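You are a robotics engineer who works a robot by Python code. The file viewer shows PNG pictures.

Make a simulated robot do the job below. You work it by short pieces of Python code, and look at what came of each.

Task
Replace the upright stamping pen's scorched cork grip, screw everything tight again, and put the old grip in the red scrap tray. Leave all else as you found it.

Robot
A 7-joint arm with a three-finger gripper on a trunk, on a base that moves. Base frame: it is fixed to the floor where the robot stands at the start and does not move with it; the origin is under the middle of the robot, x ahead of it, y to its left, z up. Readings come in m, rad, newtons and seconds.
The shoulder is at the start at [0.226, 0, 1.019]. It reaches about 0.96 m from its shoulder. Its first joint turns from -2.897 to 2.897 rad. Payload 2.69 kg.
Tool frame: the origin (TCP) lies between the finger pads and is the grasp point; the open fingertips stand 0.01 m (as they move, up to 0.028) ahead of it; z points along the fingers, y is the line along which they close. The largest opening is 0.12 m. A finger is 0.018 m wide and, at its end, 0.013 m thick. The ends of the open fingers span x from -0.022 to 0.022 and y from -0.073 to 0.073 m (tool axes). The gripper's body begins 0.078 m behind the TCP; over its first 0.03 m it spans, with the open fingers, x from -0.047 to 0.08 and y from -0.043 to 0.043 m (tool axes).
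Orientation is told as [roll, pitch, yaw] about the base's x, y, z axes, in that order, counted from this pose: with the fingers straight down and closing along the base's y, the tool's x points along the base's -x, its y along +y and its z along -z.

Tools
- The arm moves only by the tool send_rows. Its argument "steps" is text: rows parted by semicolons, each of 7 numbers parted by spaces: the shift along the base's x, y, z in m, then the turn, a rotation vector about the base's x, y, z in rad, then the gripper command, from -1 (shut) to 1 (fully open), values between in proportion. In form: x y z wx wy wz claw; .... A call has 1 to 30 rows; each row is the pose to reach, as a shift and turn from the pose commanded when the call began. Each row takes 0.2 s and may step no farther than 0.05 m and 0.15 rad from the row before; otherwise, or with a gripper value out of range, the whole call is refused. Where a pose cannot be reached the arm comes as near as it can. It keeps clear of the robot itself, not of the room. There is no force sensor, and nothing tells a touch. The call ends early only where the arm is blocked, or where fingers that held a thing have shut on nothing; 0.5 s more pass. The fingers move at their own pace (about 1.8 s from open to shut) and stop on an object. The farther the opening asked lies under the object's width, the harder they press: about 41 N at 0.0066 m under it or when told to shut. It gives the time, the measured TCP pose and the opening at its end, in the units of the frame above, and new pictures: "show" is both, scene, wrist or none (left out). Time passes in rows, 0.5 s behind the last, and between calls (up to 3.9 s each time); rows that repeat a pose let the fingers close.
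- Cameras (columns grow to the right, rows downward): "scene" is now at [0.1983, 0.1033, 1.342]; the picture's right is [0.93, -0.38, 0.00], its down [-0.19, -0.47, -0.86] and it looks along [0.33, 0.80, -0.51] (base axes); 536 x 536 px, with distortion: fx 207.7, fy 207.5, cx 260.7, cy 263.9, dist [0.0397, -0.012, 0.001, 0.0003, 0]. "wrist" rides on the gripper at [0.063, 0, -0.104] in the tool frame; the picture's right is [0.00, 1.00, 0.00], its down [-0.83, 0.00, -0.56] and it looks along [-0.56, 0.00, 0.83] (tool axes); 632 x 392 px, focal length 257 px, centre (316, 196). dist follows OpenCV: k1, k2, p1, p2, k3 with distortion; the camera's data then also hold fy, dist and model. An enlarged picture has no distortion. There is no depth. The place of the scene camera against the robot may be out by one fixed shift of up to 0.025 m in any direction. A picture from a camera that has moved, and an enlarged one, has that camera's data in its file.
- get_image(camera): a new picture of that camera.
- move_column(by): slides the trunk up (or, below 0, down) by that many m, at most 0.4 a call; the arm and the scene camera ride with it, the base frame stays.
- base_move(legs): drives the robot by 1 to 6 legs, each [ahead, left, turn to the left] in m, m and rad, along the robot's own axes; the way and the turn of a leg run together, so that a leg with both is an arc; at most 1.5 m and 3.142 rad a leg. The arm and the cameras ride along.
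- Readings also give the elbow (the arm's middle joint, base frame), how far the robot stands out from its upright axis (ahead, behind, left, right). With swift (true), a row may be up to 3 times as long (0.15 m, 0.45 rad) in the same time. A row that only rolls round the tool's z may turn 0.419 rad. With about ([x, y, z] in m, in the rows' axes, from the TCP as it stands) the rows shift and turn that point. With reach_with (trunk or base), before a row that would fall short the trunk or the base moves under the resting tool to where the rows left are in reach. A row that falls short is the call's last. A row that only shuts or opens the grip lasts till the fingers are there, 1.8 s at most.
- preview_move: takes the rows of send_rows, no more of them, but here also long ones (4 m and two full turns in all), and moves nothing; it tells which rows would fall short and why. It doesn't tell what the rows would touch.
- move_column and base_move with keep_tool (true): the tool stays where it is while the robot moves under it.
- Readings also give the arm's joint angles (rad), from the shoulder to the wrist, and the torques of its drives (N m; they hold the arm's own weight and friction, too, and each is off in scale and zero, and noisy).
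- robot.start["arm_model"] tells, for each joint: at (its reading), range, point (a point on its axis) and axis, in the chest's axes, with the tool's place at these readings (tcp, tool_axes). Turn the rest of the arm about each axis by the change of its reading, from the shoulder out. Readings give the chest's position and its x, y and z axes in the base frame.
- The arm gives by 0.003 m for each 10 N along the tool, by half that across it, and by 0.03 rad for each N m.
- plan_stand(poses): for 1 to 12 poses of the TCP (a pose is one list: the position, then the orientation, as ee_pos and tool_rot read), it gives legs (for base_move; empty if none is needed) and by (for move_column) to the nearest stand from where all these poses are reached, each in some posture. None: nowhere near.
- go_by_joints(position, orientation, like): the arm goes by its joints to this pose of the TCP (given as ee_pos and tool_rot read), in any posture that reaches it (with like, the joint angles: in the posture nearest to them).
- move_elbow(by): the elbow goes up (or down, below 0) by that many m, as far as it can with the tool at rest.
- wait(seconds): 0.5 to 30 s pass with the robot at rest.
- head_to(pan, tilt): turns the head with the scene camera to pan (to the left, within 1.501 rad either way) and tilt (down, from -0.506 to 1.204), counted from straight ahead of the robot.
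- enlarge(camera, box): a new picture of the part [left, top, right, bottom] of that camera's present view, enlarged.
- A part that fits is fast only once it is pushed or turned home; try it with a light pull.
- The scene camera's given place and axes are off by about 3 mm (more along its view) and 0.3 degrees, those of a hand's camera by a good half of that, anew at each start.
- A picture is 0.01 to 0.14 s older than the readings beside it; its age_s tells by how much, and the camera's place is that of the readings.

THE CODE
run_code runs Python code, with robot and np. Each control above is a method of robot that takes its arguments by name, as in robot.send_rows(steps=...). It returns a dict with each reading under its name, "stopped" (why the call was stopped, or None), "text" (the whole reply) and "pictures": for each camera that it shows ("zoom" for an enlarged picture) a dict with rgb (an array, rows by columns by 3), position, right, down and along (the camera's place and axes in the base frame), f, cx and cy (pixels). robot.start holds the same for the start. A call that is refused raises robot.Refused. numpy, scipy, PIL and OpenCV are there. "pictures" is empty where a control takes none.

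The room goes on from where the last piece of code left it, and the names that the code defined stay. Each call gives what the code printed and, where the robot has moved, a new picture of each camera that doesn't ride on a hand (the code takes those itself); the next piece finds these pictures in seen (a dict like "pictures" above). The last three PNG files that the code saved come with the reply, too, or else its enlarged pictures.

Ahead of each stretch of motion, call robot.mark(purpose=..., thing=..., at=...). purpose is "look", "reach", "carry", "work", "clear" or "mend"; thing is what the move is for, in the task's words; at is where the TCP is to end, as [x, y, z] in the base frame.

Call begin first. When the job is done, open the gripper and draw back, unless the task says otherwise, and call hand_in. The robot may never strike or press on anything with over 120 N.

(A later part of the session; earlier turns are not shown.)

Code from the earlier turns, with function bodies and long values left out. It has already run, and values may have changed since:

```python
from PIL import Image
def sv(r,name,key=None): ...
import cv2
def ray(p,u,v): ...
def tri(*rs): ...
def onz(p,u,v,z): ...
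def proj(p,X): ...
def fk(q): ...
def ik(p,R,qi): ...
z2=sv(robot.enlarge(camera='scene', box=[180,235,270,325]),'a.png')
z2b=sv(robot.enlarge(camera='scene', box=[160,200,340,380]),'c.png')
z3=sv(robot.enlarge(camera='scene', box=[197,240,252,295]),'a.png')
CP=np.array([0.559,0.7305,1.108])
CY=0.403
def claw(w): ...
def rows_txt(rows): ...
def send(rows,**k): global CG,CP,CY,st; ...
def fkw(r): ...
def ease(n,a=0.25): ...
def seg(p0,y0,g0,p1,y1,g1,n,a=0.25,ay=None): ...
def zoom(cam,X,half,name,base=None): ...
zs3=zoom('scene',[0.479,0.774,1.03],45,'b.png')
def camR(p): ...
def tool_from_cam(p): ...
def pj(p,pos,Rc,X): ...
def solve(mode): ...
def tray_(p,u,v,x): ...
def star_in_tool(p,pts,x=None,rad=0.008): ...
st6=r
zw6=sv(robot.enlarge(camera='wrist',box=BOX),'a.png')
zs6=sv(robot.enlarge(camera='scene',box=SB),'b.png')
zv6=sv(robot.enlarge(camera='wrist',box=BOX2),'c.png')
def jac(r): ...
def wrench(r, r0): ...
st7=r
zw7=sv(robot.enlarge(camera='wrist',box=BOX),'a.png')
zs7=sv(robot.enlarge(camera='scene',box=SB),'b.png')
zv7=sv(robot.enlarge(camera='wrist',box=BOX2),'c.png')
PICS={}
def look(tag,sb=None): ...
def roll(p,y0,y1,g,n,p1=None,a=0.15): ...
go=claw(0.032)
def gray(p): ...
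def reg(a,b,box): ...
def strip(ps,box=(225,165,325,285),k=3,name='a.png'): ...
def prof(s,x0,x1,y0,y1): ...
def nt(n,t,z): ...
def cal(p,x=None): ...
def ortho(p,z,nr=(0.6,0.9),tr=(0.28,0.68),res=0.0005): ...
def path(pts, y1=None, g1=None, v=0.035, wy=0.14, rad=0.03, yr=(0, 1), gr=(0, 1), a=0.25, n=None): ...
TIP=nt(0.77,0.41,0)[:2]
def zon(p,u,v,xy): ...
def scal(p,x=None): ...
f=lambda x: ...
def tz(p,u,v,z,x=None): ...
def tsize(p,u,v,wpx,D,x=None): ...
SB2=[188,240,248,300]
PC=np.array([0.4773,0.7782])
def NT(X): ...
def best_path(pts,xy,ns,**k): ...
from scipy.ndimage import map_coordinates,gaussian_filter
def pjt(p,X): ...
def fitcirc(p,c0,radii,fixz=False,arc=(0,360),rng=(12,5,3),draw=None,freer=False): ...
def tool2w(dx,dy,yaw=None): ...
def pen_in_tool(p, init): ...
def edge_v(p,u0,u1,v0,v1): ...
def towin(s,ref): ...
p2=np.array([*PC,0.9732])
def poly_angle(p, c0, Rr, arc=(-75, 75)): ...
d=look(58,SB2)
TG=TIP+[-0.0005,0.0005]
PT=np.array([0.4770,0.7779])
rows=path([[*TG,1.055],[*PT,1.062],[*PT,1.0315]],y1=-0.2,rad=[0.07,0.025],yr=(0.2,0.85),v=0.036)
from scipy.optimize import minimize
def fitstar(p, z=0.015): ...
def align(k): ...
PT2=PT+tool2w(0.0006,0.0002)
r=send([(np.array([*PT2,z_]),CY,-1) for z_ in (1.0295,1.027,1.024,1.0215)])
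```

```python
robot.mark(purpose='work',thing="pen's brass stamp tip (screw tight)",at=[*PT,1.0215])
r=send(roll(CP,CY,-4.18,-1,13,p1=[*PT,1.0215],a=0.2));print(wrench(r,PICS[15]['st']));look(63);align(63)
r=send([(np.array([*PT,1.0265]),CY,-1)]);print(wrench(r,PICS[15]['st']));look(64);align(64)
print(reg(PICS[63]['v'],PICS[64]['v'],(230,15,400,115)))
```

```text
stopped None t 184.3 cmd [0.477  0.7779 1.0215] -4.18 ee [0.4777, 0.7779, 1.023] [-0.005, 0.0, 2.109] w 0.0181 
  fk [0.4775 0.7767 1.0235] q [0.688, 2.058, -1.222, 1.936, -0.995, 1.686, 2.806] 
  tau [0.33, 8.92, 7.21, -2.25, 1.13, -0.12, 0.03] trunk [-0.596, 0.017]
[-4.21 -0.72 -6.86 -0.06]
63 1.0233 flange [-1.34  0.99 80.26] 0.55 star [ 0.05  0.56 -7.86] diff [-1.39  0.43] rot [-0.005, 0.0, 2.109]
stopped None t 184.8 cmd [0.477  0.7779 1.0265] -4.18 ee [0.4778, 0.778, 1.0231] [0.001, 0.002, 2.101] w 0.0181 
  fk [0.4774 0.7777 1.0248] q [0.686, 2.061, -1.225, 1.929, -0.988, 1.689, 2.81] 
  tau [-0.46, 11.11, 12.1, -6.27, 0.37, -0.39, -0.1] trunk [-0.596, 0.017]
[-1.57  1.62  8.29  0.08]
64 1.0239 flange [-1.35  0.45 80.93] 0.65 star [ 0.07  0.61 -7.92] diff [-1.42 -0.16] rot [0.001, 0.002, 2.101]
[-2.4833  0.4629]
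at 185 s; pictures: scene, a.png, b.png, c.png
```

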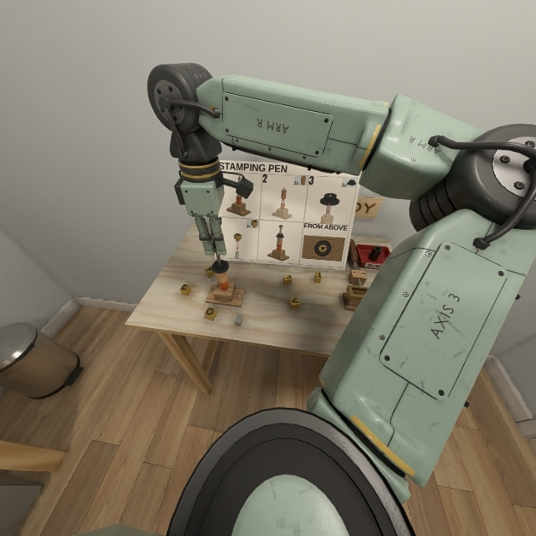

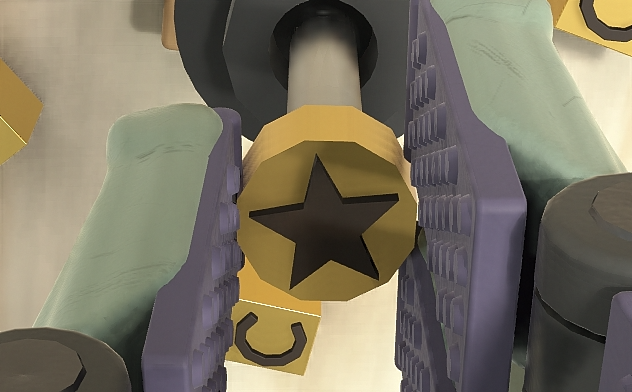

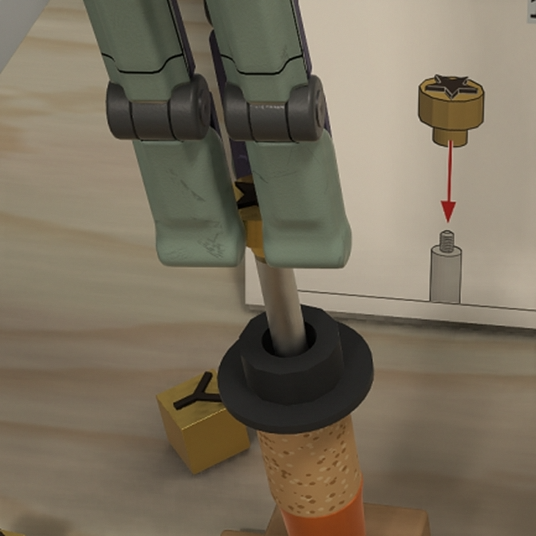

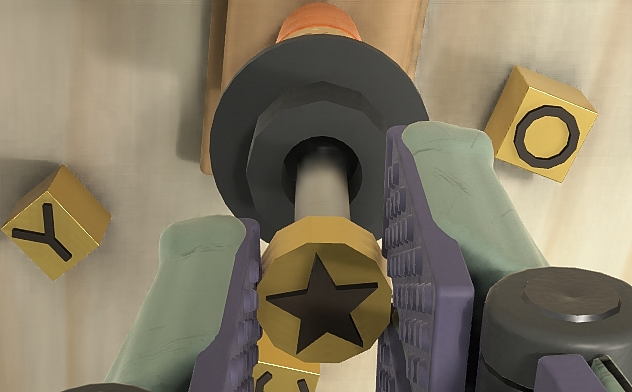

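```python
zc=1.0232;PT=np.array([0.4771,0.7780])
for k in range(3):
    p=np.array([*PT,zc])
    robot.mark(purpose='work',thing="pen's brass stamp tip (screw tight)",at=[*PT,zc-0.0014])
    r=send([(p,CY,-1),(p,CY,go)]+roll(p,CY,1.58,go,17)); look(65+2*k);align(65+2*k)
    r=send([(p,CY,-1)]+roll(p,CY,-4.18,-1,17,p1=[*PT,zc-0.0014])); F=wrench(r,PICS[15]['st']);print('F',F); d=look(66+2*k);align(66+2*k)
    zc-=0.00065
    if r['joint torques'][6]>0.12 or r['stopped']: break
else:
    p=np.array([*PT,zc])
    r=send([(p,CY,-1),(p,CY,go)]+roll(p,CY,1.056,go,15)); look(71);align(71)
```

```text
stopped None t 189.2 cmd [0.4771 0.778  1.0232] 1.58 ee [0.4774, 0.7777, 1.0225] [0.006, -0.001, 1.586] w 0.032 
  fk [0.4772 0.7776 1.023 ] q [0.578, 1.822, -1.087, 1.932, -1.138, 1.909, -2.829] 
  tau [0.74, 11.08, 9.41, -2.41, 0.07, 0.09, 0.04] trunk [-0.596, 0.017]
65 1.0227 flange [-1.06  0.05 79.75] 0.73 star [-0.07  0.33 34.68] diff [-0.99 -0.28] rot [0.006, -0.001, 1.586]
stopped None t 193.8 cmd [0.4771 0.778  1.0218] -4.18 ee [0.4768, 0.7779, 1.0222] [-0.003, 0.0, 2.099] w 0.018 
  fk [0.4777 0.7776 1.0217] q [0.691, 2.059, -1.227, 1.937, -0.993, 1.679, 2.812] 
  tau [-0.01, 9.71, 8.83, -3.22, 1.01, 0.54, 0.0] trunk [-0.596, 0.017]
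F [-3.74 -2.79 -1.09 -0.01]
66 1.022 flange [-0.93  0.86 78.96] 0.53 star [ 0.04  0.53 33.37] diff [-0.97  0.33] rot [-0.003, 0.0, 2.099]
stopped None t 198.5 cmd [0.4771 0.778  1.0226] 1.58 ee [0.4767, 0.778, 1.0222] [0.006, 0.0, 1.587] w 0.0316 
  fk [0.4766 0.7782 1.0214] q [0.59, 1.847, -1.107, 1.934, -1.124, 1.881, -2.841] 
  tau [1.19, 10.68, 9.3, -2.92, 0.06, 0.11, 0.0] trunk [-0.596, 0.017]
67 1.0218 flange [-0.08 -0.66 78.79] 0.78 star [ 0.62 -0.41  3.17] diff [-0.7  -0.25] rot [0.006, 0.0, 1.587]
stopped None t 203.1 cmd [0.4771 0.778  1.0212] -4.18 ee [0.4772, 0.778, 1.0221] [-0.005, 0.0, 2.1] w 0.0181 
  fk [0.477  0.7781 1.0215] q [0.677, 2.033, -1.215, 1.937, -1.012, 1.702, 2.827] 
  tau [0.44, 9.56, 7.74, -3.55, 0.44, 0.19, 0.01] trunk [-0.596, 0.017]
F [-1.47 -1.04 -3.64 -0.03]
68 1.0218 flange [-0.17  0.78 78.78] 0.63 star [0.75 0.54 3.54] diff [-0.92  0.24] rot [-0.005, 0.0, 2.1]
stopped None t 207.5 cmd [0.4771 0.778  1.0219] 1.58 ee [0.4773, 0.7773, 1.0218] [0.003, 0.0, 1.579] w 0.0316 
  fk [0.4769 0.7773 1.0213] q [0.597, 1.854, -1.11, 1.936, -1.119, 1.873, -2.84] 
  tau [0.53, 11.01, 9.67, -2.58, 0.02, 0.11, 0.03] trunk [-0.596, 0.017]
69 1.0216 flange [-1.03 -0.01 78.56] 0.79 star [ -0.17   0.32 -26.21] diff [-0.86 -0.33] rot [0.003, 0.0, 1.579]
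stopped None t 212.2 cmd [0.4771 0.778  1.0205] -4.18 ee [0.477, 0.778, 1.0213] [-0.002, -0.004, 2.106] w 0.0179 
  fk [0.4774 0.7775 1.0206] q [0.679, 2.03, -1.215, 1.939, -1.012, 1.702, 2.824] 
  tau [1.22, 10.2, 9.24, -3.98, 0.09, -0.1, 0.02] trunk [-0.596, 0.017]
F [-0.32  0.02 -0.07 -0.04]
70 1.0209 flange [-1.06  0.68 77.95] 0.63 star [ -0.24   0.63 -25.59] diff [-0.82  0.05] rot [-0.002, -0.004, 2.106]
stopped None t 216.5 cmd [0.4771 0.778  1.0212] 1.056 ee [0.4777, 0.7779, 1.0221] [0.003, 0.003, 1.06] w 0.0321 
  fk [0.4774 0.7793 1.0211] q [0.613, 1.89, -1.134, 1.937, -1.1, 1.836, -2.339] 
  tau [0.59, 10.66, 9.44, -3.28, 0.04, 0.06, 0.03] trunk [-0.596, 0.017]
71 1.0216 flange [-0.86  0.16 78.6 ] 0.79 star [  0.39   0.32 -13.65] diff [-1.25 -0.16] rot [0.003, 0.003, 1.06]
at 216 s; pictures: scene, a.png, b.png, c.png
```

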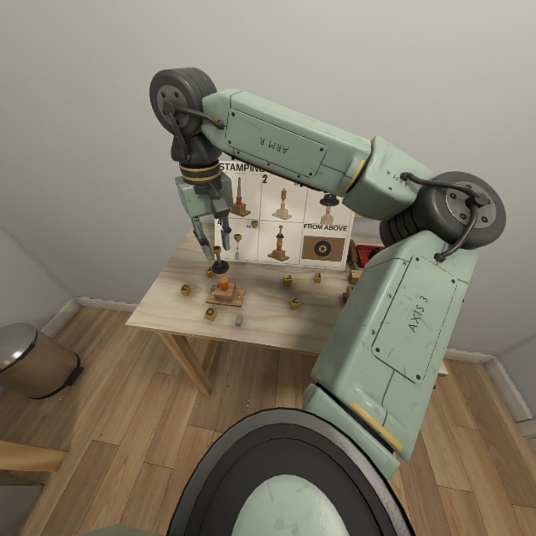

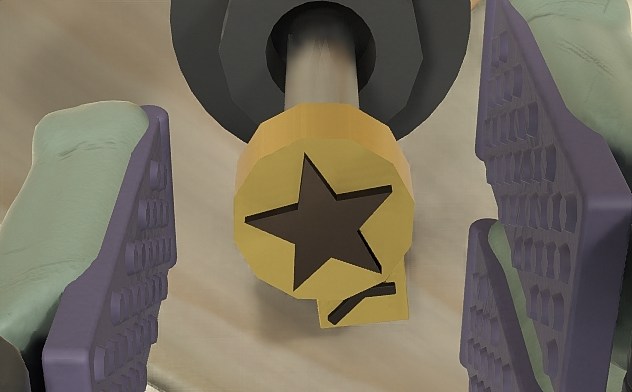

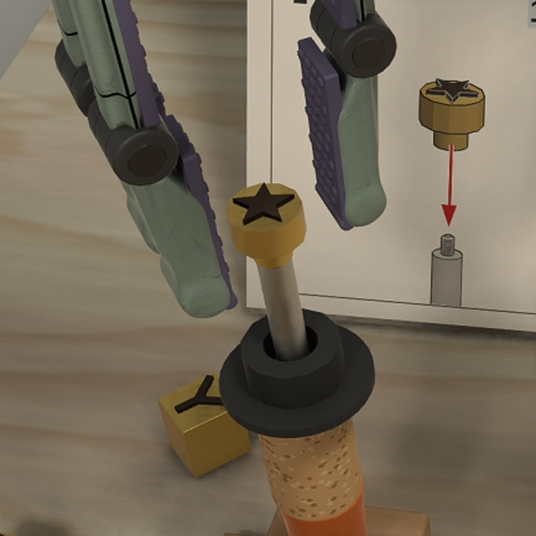

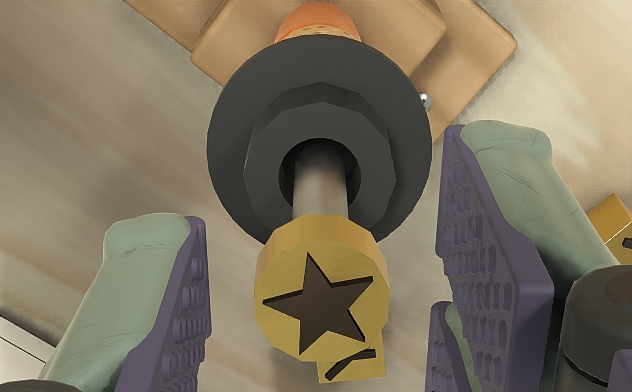

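```python
ref=PICS[71]['s']
def tipedge(s):
    s=towin(s,ref);d=reg(ref,s,(395,60,500,300))
    im=cv2.warpAffine(s['rgb'].astype(np.float32),np.array([[1,0,-d[0]],[0,1,-d[1]]],float),(536,536),flags=cv2.INTER_CUBIC)
    b=im[232:258,294:300,2].mean(1); bot=258-((b-b[:3].mean())/(b[-3:].mean()-b[:3].mean())).clip(0,1).sum()
    b=im[172:194,280:286,2].mean(1); top=172+((b-b[-3:].mean())/(b[:3].mean()-b[-3:].mean())).clip(0,1).sum()
    b=im[222:228,296:312,2].mean(0); rt=312-((b-b[:3].mean())/(b[-3:].mean()-b[:3].mean())).clip(0,1).sum()
    return round(float(top),2),round(float(bot),2),round(float(rt),2)
for nm,s in (('orig',z3),('orig',z2),('orig',zs3),('300',zs7),('600',PICS[10]['s']),('900',PICS[12]['s']),('now',ref)): print(nm,tipedge(s))
```

```text
orig (185.29, 249.79, 306.19)
orig (189.37, 243.81, 299.51)
orig (186.01, 247.97, 304.35)
300 (177.21, 246.19, 302.71)
600 (190.61, 244.22, 303.94)
900 (186.47, 242.61, 303.49)
now (184.73, 247.21, 304.86)
at 216 s; pictures: none, as the robot has not moved
```

```python
p2=np.array([*PT,1.0203]);Y0=CY
robot.mark(purpose='work',thing="pen's brass stamp tip (screw tight)",at=list(p2))
r=send([(p,CY,-1)]+roll(p,CY,Y0-np.radians(58),-1,4,p1=p2,a=0.3));look(72);align(72)
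if r['joint torques'][6]<0.1:
    r=send(roll(p2,CY,Y0-np.radians(222),-1,11,a=0.25));look(73);align(73)
    if r['joint torques'][6]<0.25:
        r=send([(p2,CY-np.radians(9),-1)]);look(74);align(74)
```

```text
stopped None t 218.6 cmd [0.4771 0.778  1.0203] 0.044 ee [0.4778, 0.7778, 1.0218] [-0.002, 0.004, 0.042] w 0.0182 
  fk [0.4773 0.779  1.0202] q [0.668, 2.014, -1.208, 1.937, -1.021, 1.719, -1.389] 
  tau [0.88, 10.15, 8.06, -3.77, 0.05, -0.49, 0.01] trunk [-0.596, 0.017]
72 1.021 flange [-0.61  0.65 78.02] 0.79 star [  0.46   0.65 -14.11] diff [-1.07  0.  ] rot [-0.002, 0.004, 0.042]
stopped None t 221.2 cmd [0.4771 0.778  1.0203] -2.819 ee [0.4773, 0.7799, 1.0211] [-0.004, 0.001, -2.818] w 0.0182 
  fk [0.477  0.7779 1.0213] q [0.672, 2.016, -1.204, 1.939, -1.021, 1.714, 1.473] 
  tau [2.14, 9.8, 8.03, -3.24, -0.03, 0.72, 0.19] trunk [-0.596, 0.017]
73 1.0212 flange [-0.64  0.79 78.2 ] 0.7 star [  0.56   0.68 -14.39] diff [-1.2   0.11] rot [-0.004, 0.001, -2.818]
stopped None t 221.7 cmd [0.4771 0.778  1.0203] -2.976 ee [0.4773, 0.78, 1.0211] [-0.004, 0.004, -2.968] w 0.0182 
  fk [0.4773 0.7777 1.0207] q [0.66, 1.986, -1.189, 1.941, -1.042, 1.74, 1.639] 
  tau [2.24, 10.12, 7.45, -3.63, -0.21, 0.99, 0.27] trunk [-0.596, 0.017]
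74 1.0209 flange [-0.78  0.84 77.9 ] 0.63 star [  0.52   0.65 -20.29] diff [-1.3   0.19] rot [-0.004, 0.004, -2.968]
at 222 s; pictures: scene, a.png, b.png, c.png
```

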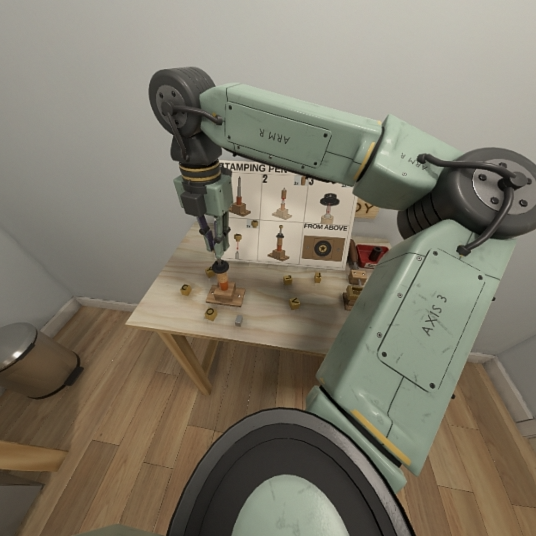

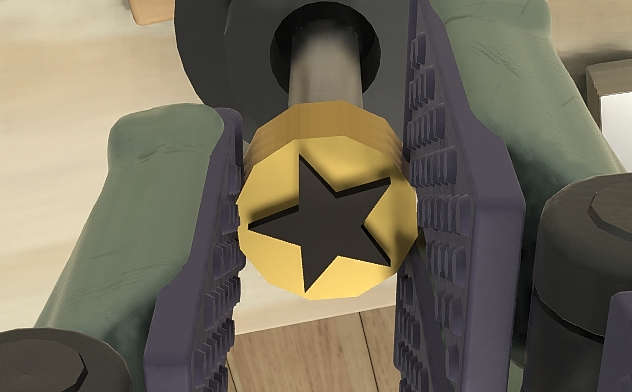

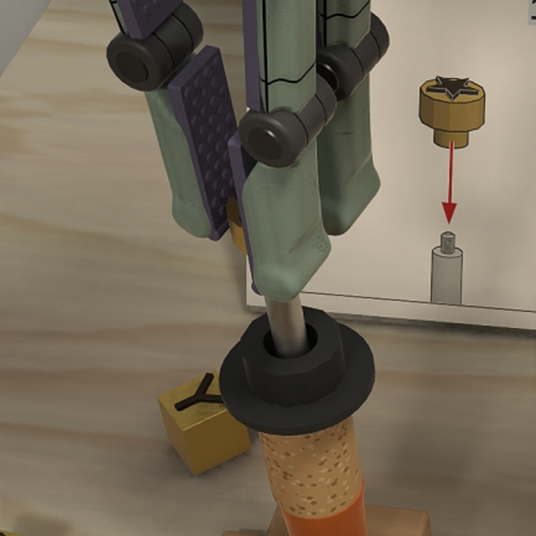

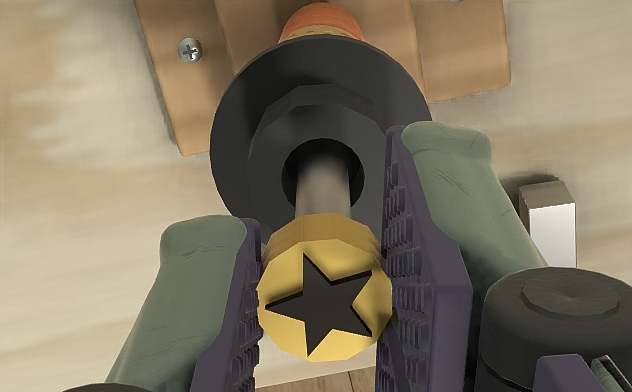

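```python
r=send(roll(p2,CY,CY-np.radians(28),-1,3,a=0.3));look(75);align(75)
for k in (6,62,73,74,75): print(k,(np.degrees(PICS[k]['st']['tool_rot'][2])+180-fitstar(PICS[k]['w'])[2])%72)
```

```text
stopped None t 222.6 cmd [0.4771 0.778  1.0203] -3.464 ee [0.4773, 0.7801, 1.021] [-0.003, -0.001, 2.828] w 0.0182 
  fk [0.4776 0.7779 1.0213] q [0.67, 2.014, -1.204, 1.937, -1.023, 1.717, 2.11] 
  tau [1.49, 10.17, 9.11, -4.27, 0.09, 0.11, 0.28] trunk [-0.596, 0.017]
75 1.0212 flange [-0.38  0.74 78.16] 0.65 star [ 0.69  0.55 23.94] diff [-1.07  0.19] rot [-0.003, -0.001, 2.828]
6 23.06172922735675
62 31.972731435922782
73 32.93049333213402
74 30.236126405171667
75 30.092464462996816
at 223 s; pictures: scene, a.png, b.png, c.png
```

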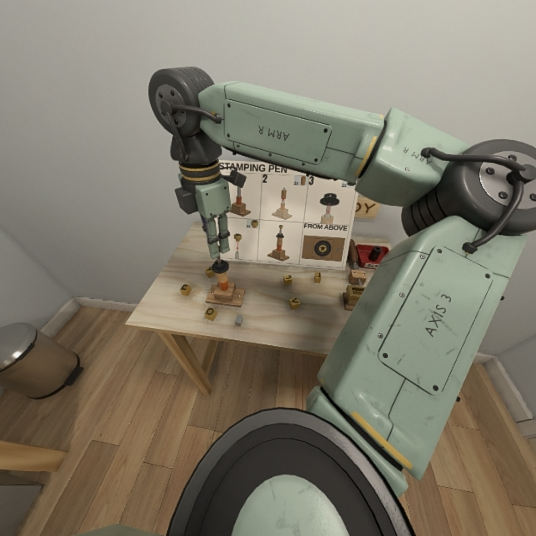

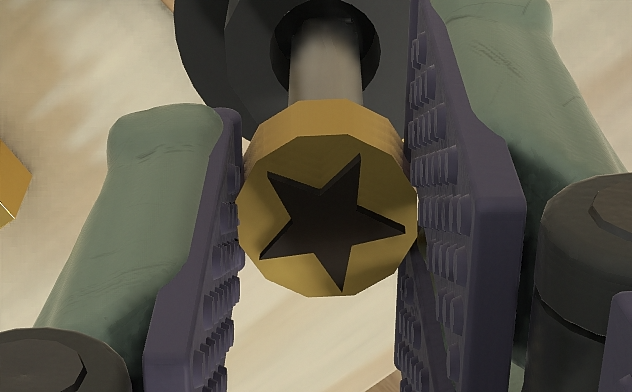

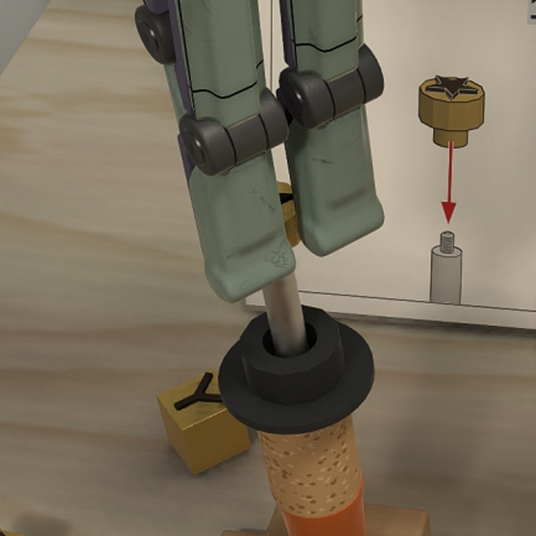

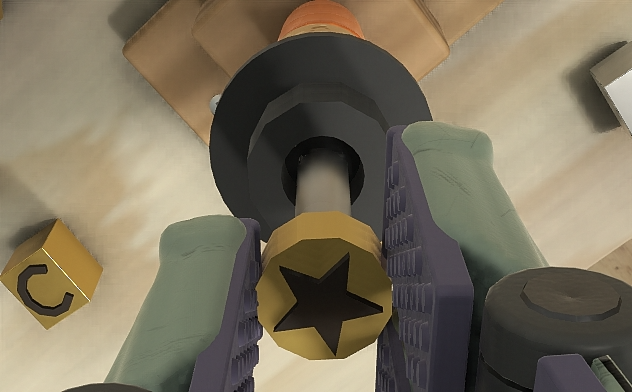

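```python
END=nt(0.66,0.47,1.11)
robot.mark(purpose='clear',thing="stamping pen",at=list(END))
g_=claw(0.04);CG=g_
rows=[(CP.copy(),CY,g_)]+path([[*PT,1.09],END],g1=1.0,rad=0.035,gr=(0.1,0.8),v=0.03)
r=send(rows,show='wrist')
sv(robot.enlarge(camera='scene', box=[197,240,252,295]),'a.png')
zf=sv(robot.enlarge(camera='scene', box=[160,200,340,380]),'b.png')
zg=sv(robot.enlarge(camera='scene', box=[320,225,420,325]),'c.png')
Image.fromarray(np.hstack([z2b['rgb'],zf['rgb']])).save('b.png')
Image.fromarray(np.hstack([z3['rgb'],np.array(Image.open('a.png'))])).save('a.png')
```

```text
stopped None t 225.3 cmd [0.4228 0.6912 1.11  ] -3.464 ee [0.4231, 0.6916, 1.1087] [-0.002, -0.003, 2.819] w 0.12 
  fk [0.4225 0.6907 1.1096] q [0.883, 2.068, -0.867, 2.019, -0.78, 1.878, 2.18] 
  tau [1.12, 8.25, 7.28, -5.62, 0.0, 0.14, 0.02] trunk [-0.596, 0.017]
at 225 s; pictures: scene, c.png, b.png, a.png
```

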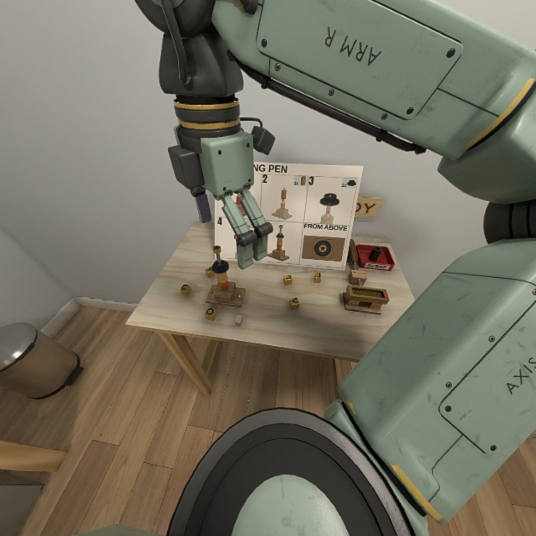

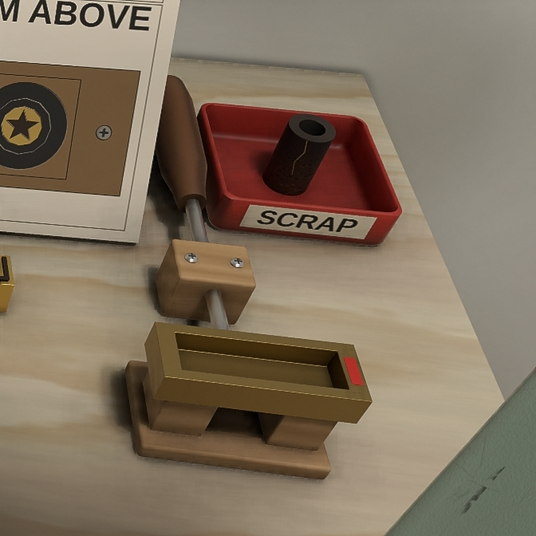

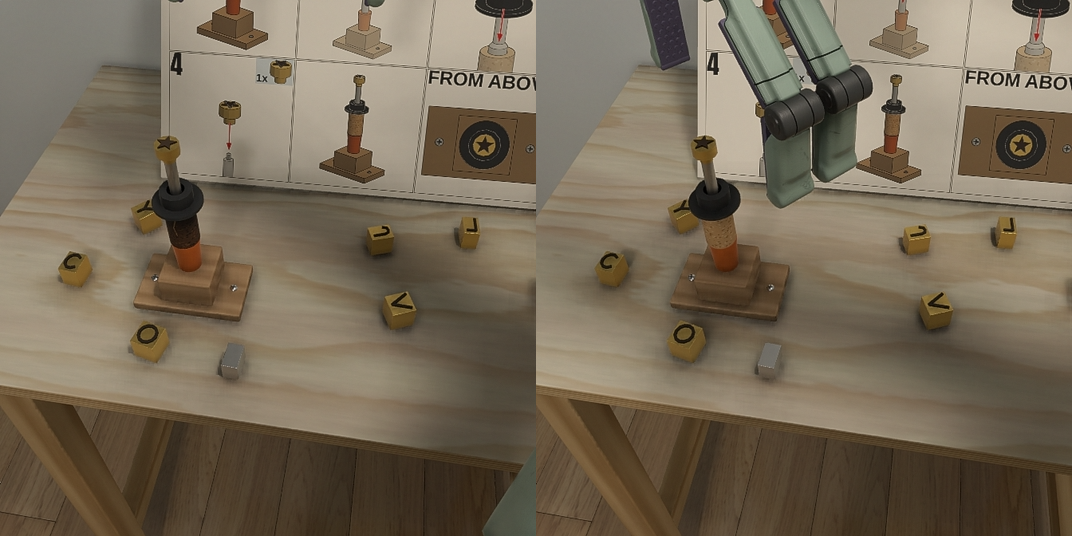

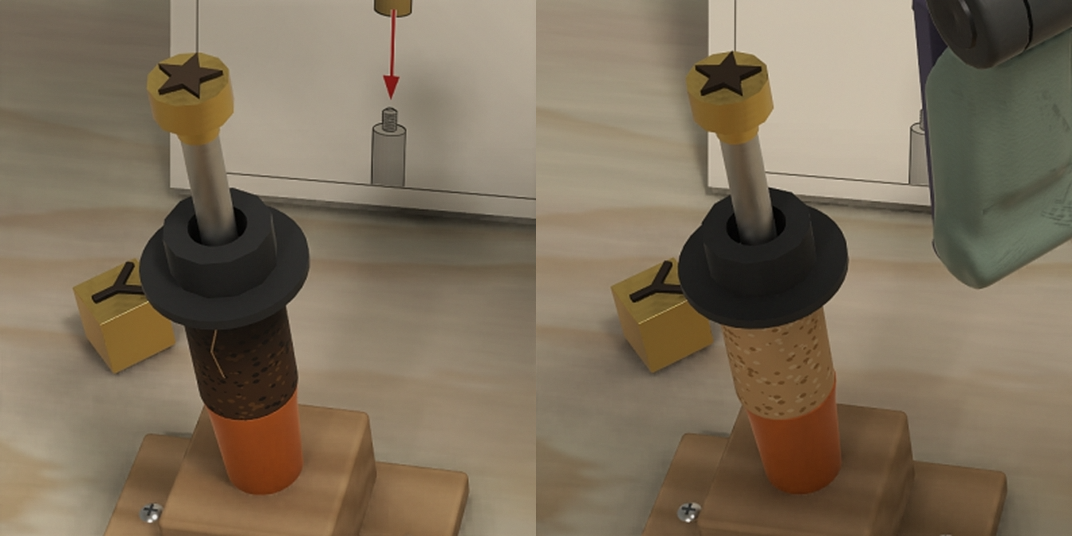

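Request:
hand_in()

```text
Handed in.
```

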